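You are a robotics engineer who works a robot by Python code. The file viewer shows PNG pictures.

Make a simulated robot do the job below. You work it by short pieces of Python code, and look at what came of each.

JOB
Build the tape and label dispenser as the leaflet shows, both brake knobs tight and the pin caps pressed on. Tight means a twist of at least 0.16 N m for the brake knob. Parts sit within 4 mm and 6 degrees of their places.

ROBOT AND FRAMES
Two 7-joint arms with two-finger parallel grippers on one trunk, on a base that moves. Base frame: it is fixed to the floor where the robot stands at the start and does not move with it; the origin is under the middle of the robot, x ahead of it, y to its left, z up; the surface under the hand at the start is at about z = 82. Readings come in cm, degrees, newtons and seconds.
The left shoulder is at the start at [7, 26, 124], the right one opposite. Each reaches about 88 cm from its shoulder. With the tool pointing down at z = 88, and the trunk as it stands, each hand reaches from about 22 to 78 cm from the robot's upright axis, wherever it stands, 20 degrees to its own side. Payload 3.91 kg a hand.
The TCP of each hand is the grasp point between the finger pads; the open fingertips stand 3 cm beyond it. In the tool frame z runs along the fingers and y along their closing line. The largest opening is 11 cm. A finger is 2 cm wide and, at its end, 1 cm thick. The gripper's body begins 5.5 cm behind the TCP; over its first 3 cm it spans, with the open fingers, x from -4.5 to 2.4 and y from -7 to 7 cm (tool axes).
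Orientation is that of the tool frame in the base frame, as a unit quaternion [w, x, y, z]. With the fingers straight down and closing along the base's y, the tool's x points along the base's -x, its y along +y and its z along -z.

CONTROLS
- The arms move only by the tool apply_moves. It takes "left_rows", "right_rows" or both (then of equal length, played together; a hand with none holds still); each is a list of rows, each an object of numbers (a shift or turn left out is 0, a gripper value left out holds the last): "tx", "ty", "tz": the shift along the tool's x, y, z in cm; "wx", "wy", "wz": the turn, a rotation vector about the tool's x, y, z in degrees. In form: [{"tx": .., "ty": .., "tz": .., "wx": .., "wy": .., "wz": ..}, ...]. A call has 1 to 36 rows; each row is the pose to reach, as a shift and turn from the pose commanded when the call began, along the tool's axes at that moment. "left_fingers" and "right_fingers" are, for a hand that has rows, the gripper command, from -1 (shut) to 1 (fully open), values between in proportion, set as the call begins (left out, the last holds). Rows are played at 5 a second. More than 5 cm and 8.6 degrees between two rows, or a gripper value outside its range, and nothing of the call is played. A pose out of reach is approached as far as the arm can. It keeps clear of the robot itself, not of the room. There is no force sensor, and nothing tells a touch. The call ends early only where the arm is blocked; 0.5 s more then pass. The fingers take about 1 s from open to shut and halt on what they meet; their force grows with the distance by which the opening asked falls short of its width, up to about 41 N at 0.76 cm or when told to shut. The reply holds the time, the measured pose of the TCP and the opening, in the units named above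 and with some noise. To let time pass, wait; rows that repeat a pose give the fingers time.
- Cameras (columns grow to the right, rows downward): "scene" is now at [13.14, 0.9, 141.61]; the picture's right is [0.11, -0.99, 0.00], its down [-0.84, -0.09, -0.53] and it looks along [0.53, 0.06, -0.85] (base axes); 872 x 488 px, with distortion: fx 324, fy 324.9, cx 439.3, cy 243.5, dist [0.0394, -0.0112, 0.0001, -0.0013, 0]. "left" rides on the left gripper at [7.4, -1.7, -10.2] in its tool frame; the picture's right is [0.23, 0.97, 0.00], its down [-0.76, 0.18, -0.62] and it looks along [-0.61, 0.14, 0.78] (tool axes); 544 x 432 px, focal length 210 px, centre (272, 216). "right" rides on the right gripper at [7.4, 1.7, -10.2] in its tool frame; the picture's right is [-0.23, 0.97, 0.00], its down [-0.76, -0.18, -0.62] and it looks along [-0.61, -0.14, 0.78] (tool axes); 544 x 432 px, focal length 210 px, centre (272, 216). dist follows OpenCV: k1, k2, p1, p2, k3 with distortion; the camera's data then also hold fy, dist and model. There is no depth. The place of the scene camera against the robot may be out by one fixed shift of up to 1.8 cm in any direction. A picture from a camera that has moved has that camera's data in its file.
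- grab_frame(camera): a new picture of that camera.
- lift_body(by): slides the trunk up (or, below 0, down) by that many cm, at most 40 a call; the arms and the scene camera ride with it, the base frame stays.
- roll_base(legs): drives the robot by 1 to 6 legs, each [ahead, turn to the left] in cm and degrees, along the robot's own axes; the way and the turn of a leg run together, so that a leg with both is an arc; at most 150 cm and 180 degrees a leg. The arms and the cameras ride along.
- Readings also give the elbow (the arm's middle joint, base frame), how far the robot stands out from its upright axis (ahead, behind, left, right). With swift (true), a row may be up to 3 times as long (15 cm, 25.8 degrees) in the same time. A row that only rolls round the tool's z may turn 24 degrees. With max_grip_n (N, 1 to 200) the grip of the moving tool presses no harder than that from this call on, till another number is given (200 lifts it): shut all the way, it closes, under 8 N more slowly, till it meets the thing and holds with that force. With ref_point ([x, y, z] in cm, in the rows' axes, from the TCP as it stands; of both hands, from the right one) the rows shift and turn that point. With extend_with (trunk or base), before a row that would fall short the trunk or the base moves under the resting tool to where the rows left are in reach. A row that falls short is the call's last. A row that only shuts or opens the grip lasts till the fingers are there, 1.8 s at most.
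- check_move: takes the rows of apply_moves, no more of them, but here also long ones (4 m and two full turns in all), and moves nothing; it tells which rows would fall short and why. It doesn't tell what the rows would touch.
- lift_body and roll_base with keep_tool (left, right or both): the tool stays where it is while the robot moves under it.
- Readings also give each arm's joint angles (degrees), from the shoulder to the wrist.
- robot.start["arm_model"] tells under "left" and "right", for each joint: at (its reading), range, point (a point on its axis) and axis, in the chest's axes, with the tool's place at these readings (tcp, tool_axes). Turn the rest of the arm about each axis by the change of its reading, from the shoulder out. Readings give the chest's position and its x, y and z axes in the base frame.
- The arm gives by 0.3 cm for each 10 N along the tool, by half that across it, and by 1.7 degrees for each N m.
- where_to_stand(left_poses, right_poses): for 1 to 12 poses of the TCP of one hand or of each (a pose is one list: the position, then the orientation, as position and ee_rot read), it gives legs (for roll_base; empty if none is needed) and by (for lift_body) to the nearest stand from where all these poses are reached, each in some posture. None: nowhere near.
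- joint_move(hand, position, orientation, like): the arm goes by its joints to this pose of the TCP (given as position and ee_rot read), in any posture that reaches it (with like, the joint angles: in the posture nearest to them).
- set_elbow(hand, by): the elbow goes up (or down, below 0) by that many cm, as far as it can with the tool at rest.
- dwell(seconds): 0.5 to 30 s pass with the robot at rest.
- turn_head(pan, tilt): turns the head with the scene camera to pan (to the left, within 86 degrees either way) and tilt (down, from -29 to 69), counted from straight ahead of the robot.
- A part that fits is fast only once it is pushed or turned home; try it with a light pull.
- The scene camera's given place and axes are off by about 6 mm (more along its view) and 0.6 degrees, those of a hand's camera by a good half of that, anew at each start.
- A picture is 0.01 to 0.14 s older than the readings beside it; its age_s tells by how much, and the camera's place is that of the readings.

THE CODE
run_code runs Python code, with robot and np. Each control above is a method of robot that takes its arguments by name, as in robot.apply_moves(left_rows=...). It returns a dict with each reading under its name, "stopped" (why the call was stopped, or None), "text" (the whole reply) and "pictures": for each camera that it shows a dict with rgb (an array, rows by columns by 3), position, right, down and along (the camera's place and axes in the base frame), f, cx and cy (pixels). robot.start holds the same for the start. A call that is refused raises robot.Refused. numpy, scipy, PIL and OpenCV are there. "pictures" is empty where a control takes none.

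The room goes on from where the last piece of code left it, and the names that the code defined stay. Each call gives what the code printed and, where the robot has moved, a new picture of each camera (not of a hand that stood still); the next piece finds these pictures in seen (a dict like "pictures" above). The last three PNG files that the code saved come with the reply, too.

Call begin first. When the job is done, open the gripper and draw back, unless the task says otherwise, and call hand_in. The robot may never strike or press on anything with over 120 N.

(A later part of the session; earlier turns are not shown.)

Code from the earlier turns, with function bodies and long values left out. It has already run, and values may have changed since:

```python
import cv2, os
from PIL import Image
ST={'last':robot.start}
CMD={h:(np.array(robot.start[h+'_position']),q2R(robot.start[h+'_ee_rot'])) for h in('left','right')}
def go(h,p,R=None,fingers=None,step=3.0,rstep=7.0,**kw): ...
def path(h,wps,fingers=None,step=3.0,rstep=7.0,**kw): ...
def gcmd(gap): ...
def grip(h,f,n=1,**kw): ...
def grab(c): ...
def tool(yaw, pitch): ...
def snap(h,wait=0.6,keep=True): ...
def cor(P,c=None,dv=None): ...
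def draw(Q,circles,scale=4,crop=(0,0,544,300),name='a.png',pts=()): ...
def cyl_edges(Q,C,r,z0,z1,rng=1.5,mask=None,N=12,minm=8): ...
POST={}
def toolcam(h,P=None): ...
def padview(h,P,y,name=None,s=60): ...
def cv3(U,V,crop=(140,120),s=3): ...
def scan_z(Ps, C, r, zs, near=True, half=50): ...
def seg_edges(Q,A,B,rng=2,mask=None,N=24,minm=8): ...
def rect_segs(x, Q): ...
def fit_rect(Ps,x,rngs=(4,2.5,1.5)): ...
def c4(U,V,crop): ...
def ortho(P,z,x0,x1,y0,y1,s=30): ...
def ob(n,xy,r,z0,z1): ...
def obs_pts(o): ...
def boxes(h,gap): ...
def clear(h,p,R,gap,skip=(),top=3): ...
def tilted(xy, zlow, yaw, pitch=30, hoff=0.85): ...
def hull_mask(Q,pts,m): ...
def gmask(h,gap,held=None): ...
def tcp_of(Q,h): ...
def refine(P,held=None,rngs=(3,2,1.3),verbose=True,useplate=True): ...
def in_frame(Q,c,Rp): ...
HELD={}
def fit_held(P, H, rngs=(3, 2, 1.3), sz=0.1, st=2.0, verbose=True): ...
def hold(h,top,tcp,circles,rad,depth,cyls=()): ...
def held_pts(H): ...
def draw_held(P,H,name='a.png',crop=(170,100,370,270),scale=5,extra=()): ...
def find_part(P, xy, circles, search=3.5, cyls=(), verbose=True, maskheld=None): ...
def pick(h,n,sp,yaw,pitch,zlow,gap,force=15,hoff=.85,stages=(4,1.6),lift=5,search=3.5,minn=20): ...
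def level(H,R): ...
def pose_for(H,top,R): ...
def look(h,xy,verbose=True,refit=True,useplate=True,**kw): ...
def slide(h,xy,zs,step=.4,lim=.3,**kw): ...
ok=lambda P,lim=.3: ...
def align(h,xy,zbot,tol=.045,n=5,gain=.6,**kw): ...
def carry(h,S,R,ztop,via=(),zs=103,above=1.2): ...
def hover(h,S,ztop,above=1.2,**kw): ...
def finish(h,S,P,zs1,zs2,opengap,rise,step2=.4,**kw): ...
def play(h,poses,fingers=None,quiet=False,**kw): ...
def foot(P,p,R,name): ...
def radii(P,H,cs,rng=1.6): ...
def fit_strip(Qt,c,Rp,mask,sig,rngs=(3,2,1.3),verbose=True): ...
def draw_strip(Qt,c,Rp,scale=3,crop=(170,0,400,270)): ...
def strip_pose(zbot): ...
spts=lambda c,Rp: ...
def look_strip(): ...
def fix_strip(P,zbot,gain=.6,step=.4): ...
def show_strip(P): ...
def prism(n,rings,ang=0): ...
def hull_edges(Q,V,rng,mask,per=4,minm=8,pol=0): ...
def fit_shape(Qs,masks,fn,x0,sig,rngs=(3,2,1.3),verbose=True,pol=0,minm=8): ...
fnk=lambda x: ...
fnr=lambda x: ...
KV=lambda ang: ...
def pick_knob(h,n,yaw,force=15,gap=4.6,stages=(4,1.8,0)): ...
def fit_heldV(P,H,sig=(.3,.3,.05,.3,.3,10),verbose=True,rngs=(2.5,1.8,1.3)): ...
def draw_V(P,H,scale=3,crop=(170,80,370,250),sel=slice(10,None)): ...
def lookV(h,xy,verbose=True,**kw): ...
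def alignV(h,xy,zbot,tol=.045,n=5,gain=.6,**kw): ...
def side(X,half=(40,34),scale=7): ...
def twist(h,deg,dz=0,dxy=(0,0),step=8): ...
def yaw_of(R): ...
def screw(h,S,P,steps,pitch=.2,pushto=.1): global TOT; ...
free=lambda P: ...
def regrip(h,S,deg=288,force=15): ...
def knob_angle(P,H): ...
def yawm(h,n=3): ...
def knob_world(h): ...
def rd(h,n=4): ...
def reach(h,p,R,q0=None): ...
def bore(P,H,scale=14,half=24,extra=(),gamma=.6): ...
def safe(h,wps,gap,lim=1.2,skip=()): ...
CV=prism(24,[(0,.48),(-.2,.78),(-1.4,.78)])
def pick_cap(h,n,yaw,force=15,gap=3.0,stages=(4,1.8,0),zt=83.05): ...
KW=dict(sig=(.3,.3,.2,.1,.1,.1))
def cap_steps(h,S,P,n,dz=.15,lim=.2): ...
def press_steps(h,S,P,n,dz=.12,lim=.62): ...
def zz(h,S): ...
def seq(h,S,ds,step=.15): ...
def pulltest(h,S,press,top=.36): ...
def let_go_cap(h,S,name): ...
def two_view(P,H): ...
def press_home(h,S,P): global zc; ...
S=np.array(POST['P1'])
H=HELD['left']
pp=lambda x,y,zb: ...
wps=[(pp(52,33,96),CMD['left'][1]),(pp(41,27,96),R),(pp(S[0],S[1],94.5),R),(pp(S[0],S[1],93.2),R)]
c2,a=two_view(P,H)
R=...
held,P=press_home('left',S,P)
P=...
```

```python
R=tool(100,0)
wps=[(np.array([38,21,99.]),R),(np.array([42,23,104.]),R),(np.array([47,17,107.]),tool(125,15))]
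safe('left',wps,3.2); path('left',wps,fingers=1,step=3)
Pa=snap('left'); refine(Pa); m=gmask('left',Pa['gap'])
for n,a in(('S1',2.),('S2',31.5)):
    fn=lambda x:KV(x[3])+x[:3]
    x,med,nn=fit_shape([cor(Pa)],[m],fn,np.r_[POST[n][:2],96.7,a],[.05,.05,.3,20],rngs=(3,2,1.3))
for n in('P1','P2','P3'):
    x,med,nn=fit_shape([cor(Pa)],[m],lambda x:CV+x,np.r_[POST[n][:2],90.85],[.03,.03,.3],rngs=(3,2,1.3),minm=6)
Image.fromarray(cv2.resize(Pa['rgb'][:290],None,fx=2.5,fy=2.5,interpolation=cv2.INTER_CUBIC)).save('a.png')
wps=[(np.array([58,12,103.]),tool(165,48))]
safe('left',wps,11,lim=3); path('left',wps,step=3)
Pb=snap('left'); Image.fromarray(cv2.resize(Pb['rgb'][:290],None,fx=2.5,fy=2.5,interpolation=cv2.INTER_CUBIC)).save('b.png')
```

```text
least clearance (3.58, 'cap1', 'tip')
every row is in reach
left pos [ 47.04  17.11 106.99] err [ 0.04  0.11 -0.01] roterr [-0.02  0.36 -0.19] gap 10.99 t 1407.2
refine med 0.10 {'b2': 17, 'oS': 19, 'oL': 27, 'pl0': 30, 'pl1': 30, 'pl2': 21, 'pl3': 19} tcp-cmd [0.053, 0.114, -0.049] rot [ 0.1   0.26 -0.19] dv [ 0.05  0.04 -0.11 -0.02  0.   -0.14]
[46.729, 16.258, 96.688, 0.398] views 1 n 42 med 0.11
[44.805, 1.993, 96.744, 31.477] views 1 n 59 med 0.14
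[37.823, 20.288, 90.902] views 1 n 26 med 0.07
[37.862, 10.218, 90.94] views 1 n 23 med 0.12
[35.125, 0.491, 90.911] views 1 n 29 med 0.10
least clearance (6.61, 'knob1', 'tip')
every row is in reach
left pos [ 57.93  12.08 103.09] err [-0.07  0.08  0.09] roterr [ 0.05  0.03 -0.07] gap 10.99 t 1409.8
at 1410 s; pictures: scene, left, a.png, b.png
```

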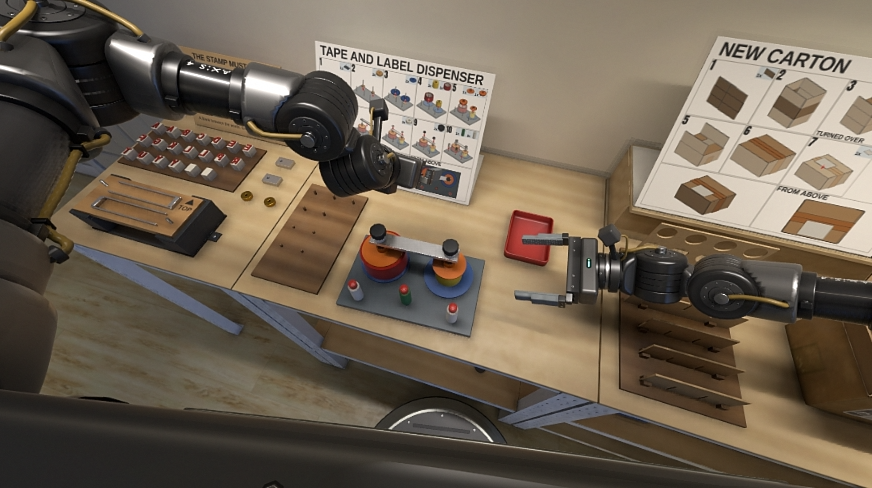

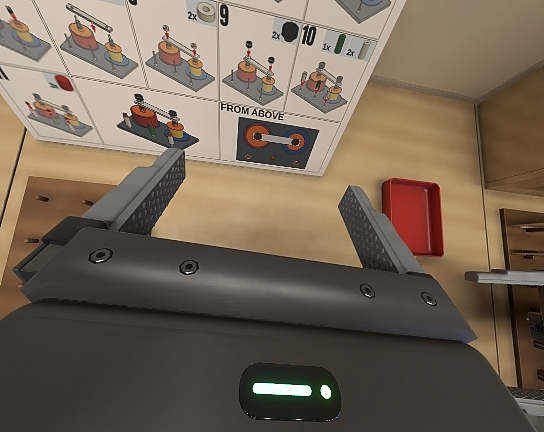

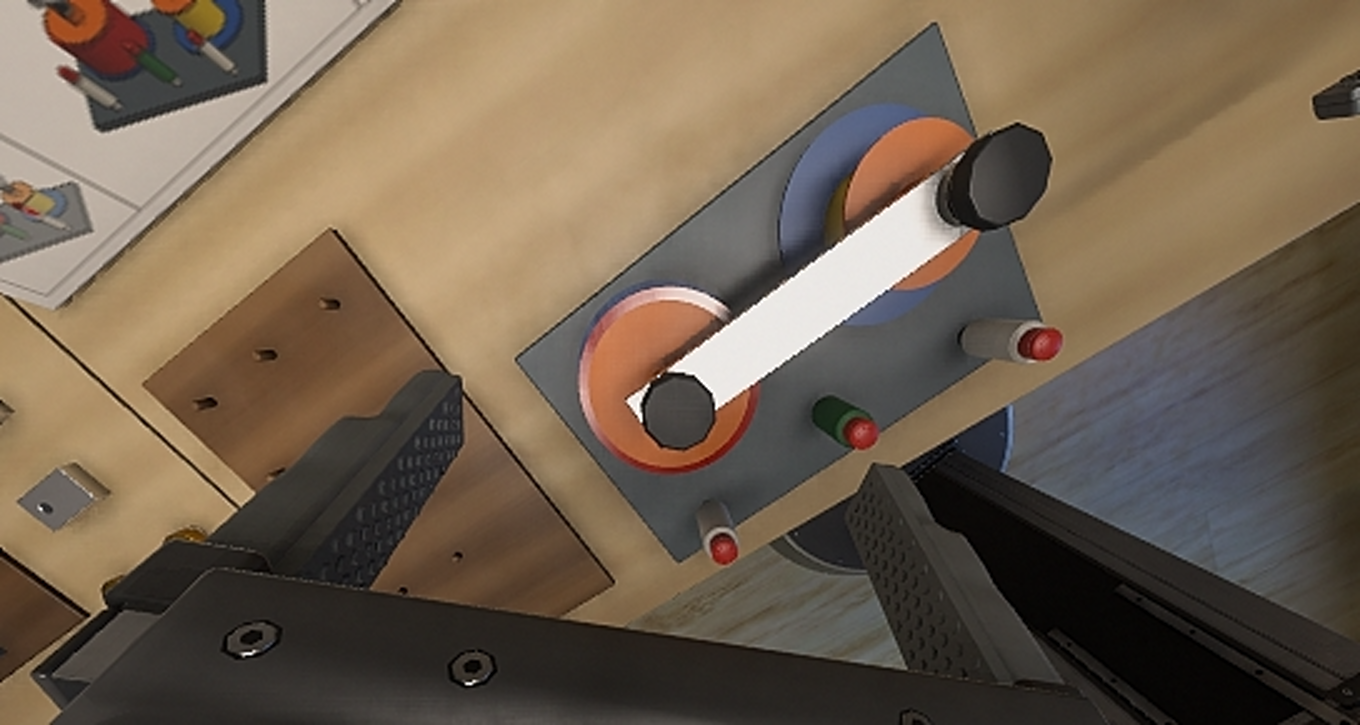

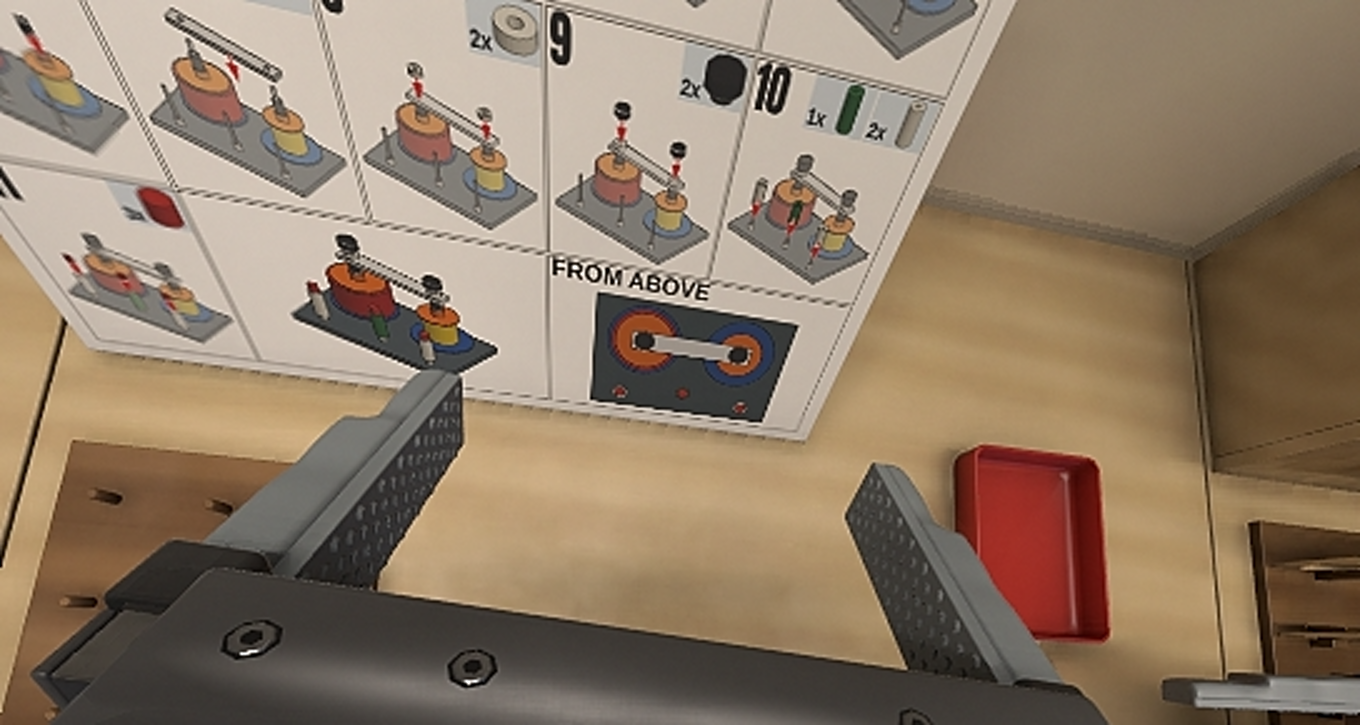

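```python
wps=[(np.array([54,24,106.]),tool(140,32)),(np.array([48,38,106.]),tool(120,20))]
safe('left',wps,11,lim=3); path('left',wps,step=3)
wps=[(np.array([46,-17,101.]),tool(245,45)),(np.array([48,-24,104.]),tool(215,15))]
safe('right',wps,11,lim=2); path('right',wps,fingers=1,step=2.5)
r=robot.dwell(seconds=2); print(r['left_finger_gap'],r['right_finger_gap'],r['left_position'],r['right_position'])
Ps=grab('scene'); Image.fromarray(cv2.resize(Ps['rgb'][150:350,230:570],None,fx=4,fy=4,interpolation=cv2.INTER_CUBIC)).save('a.png')
Image.fromarray(robot.start['pictures']['scene']['rgb']).save('b.png')
```

```text
least clearance (6.48, 'knob1', 'tip')
every row is in reach
left pos [ 47.91  37.98 106.1 ] err [-0.09 -0.02  0.1 ] roterr [-0.03 -0.19  0.17] gap 10.99 t 1413.1
least clearance (11.26, 'cap3', 'tip')
every row is in reach
right pos [ 47.77 -24.03 103.98] err [-0.23 -0.03 -0.02] roterr [ 0.25 -0.11  0.02] gap 10.98 t 1416.1
10.99 10.98 [47.91, 37.97, 106.14] [47.78, -24.04, 103.96]
at 1418 s; pictures: scene, right, left, a.png, b.png
```

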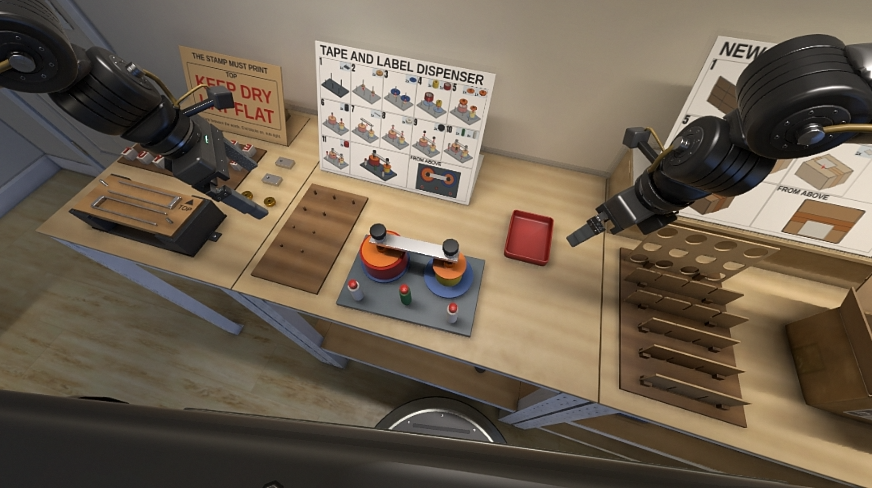

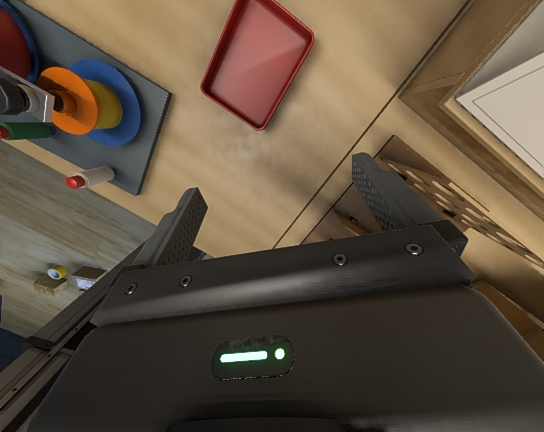

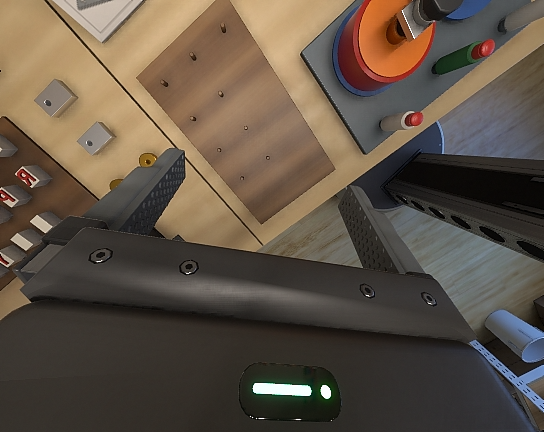

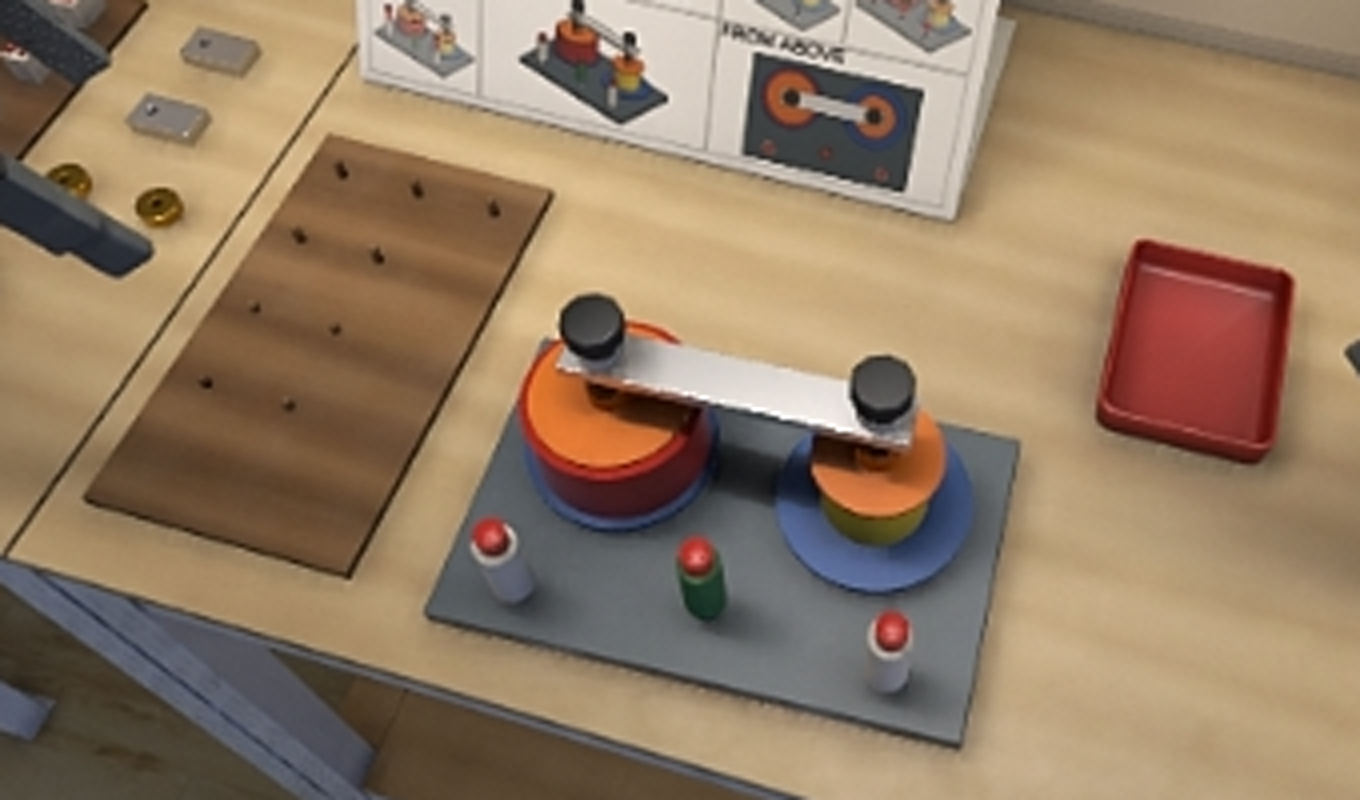

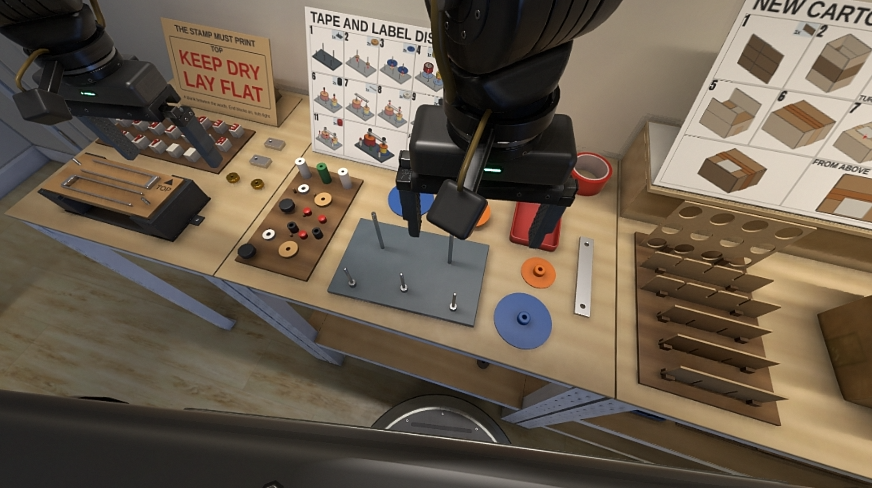

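Request:
hand_in()

```text
Handed in.
```

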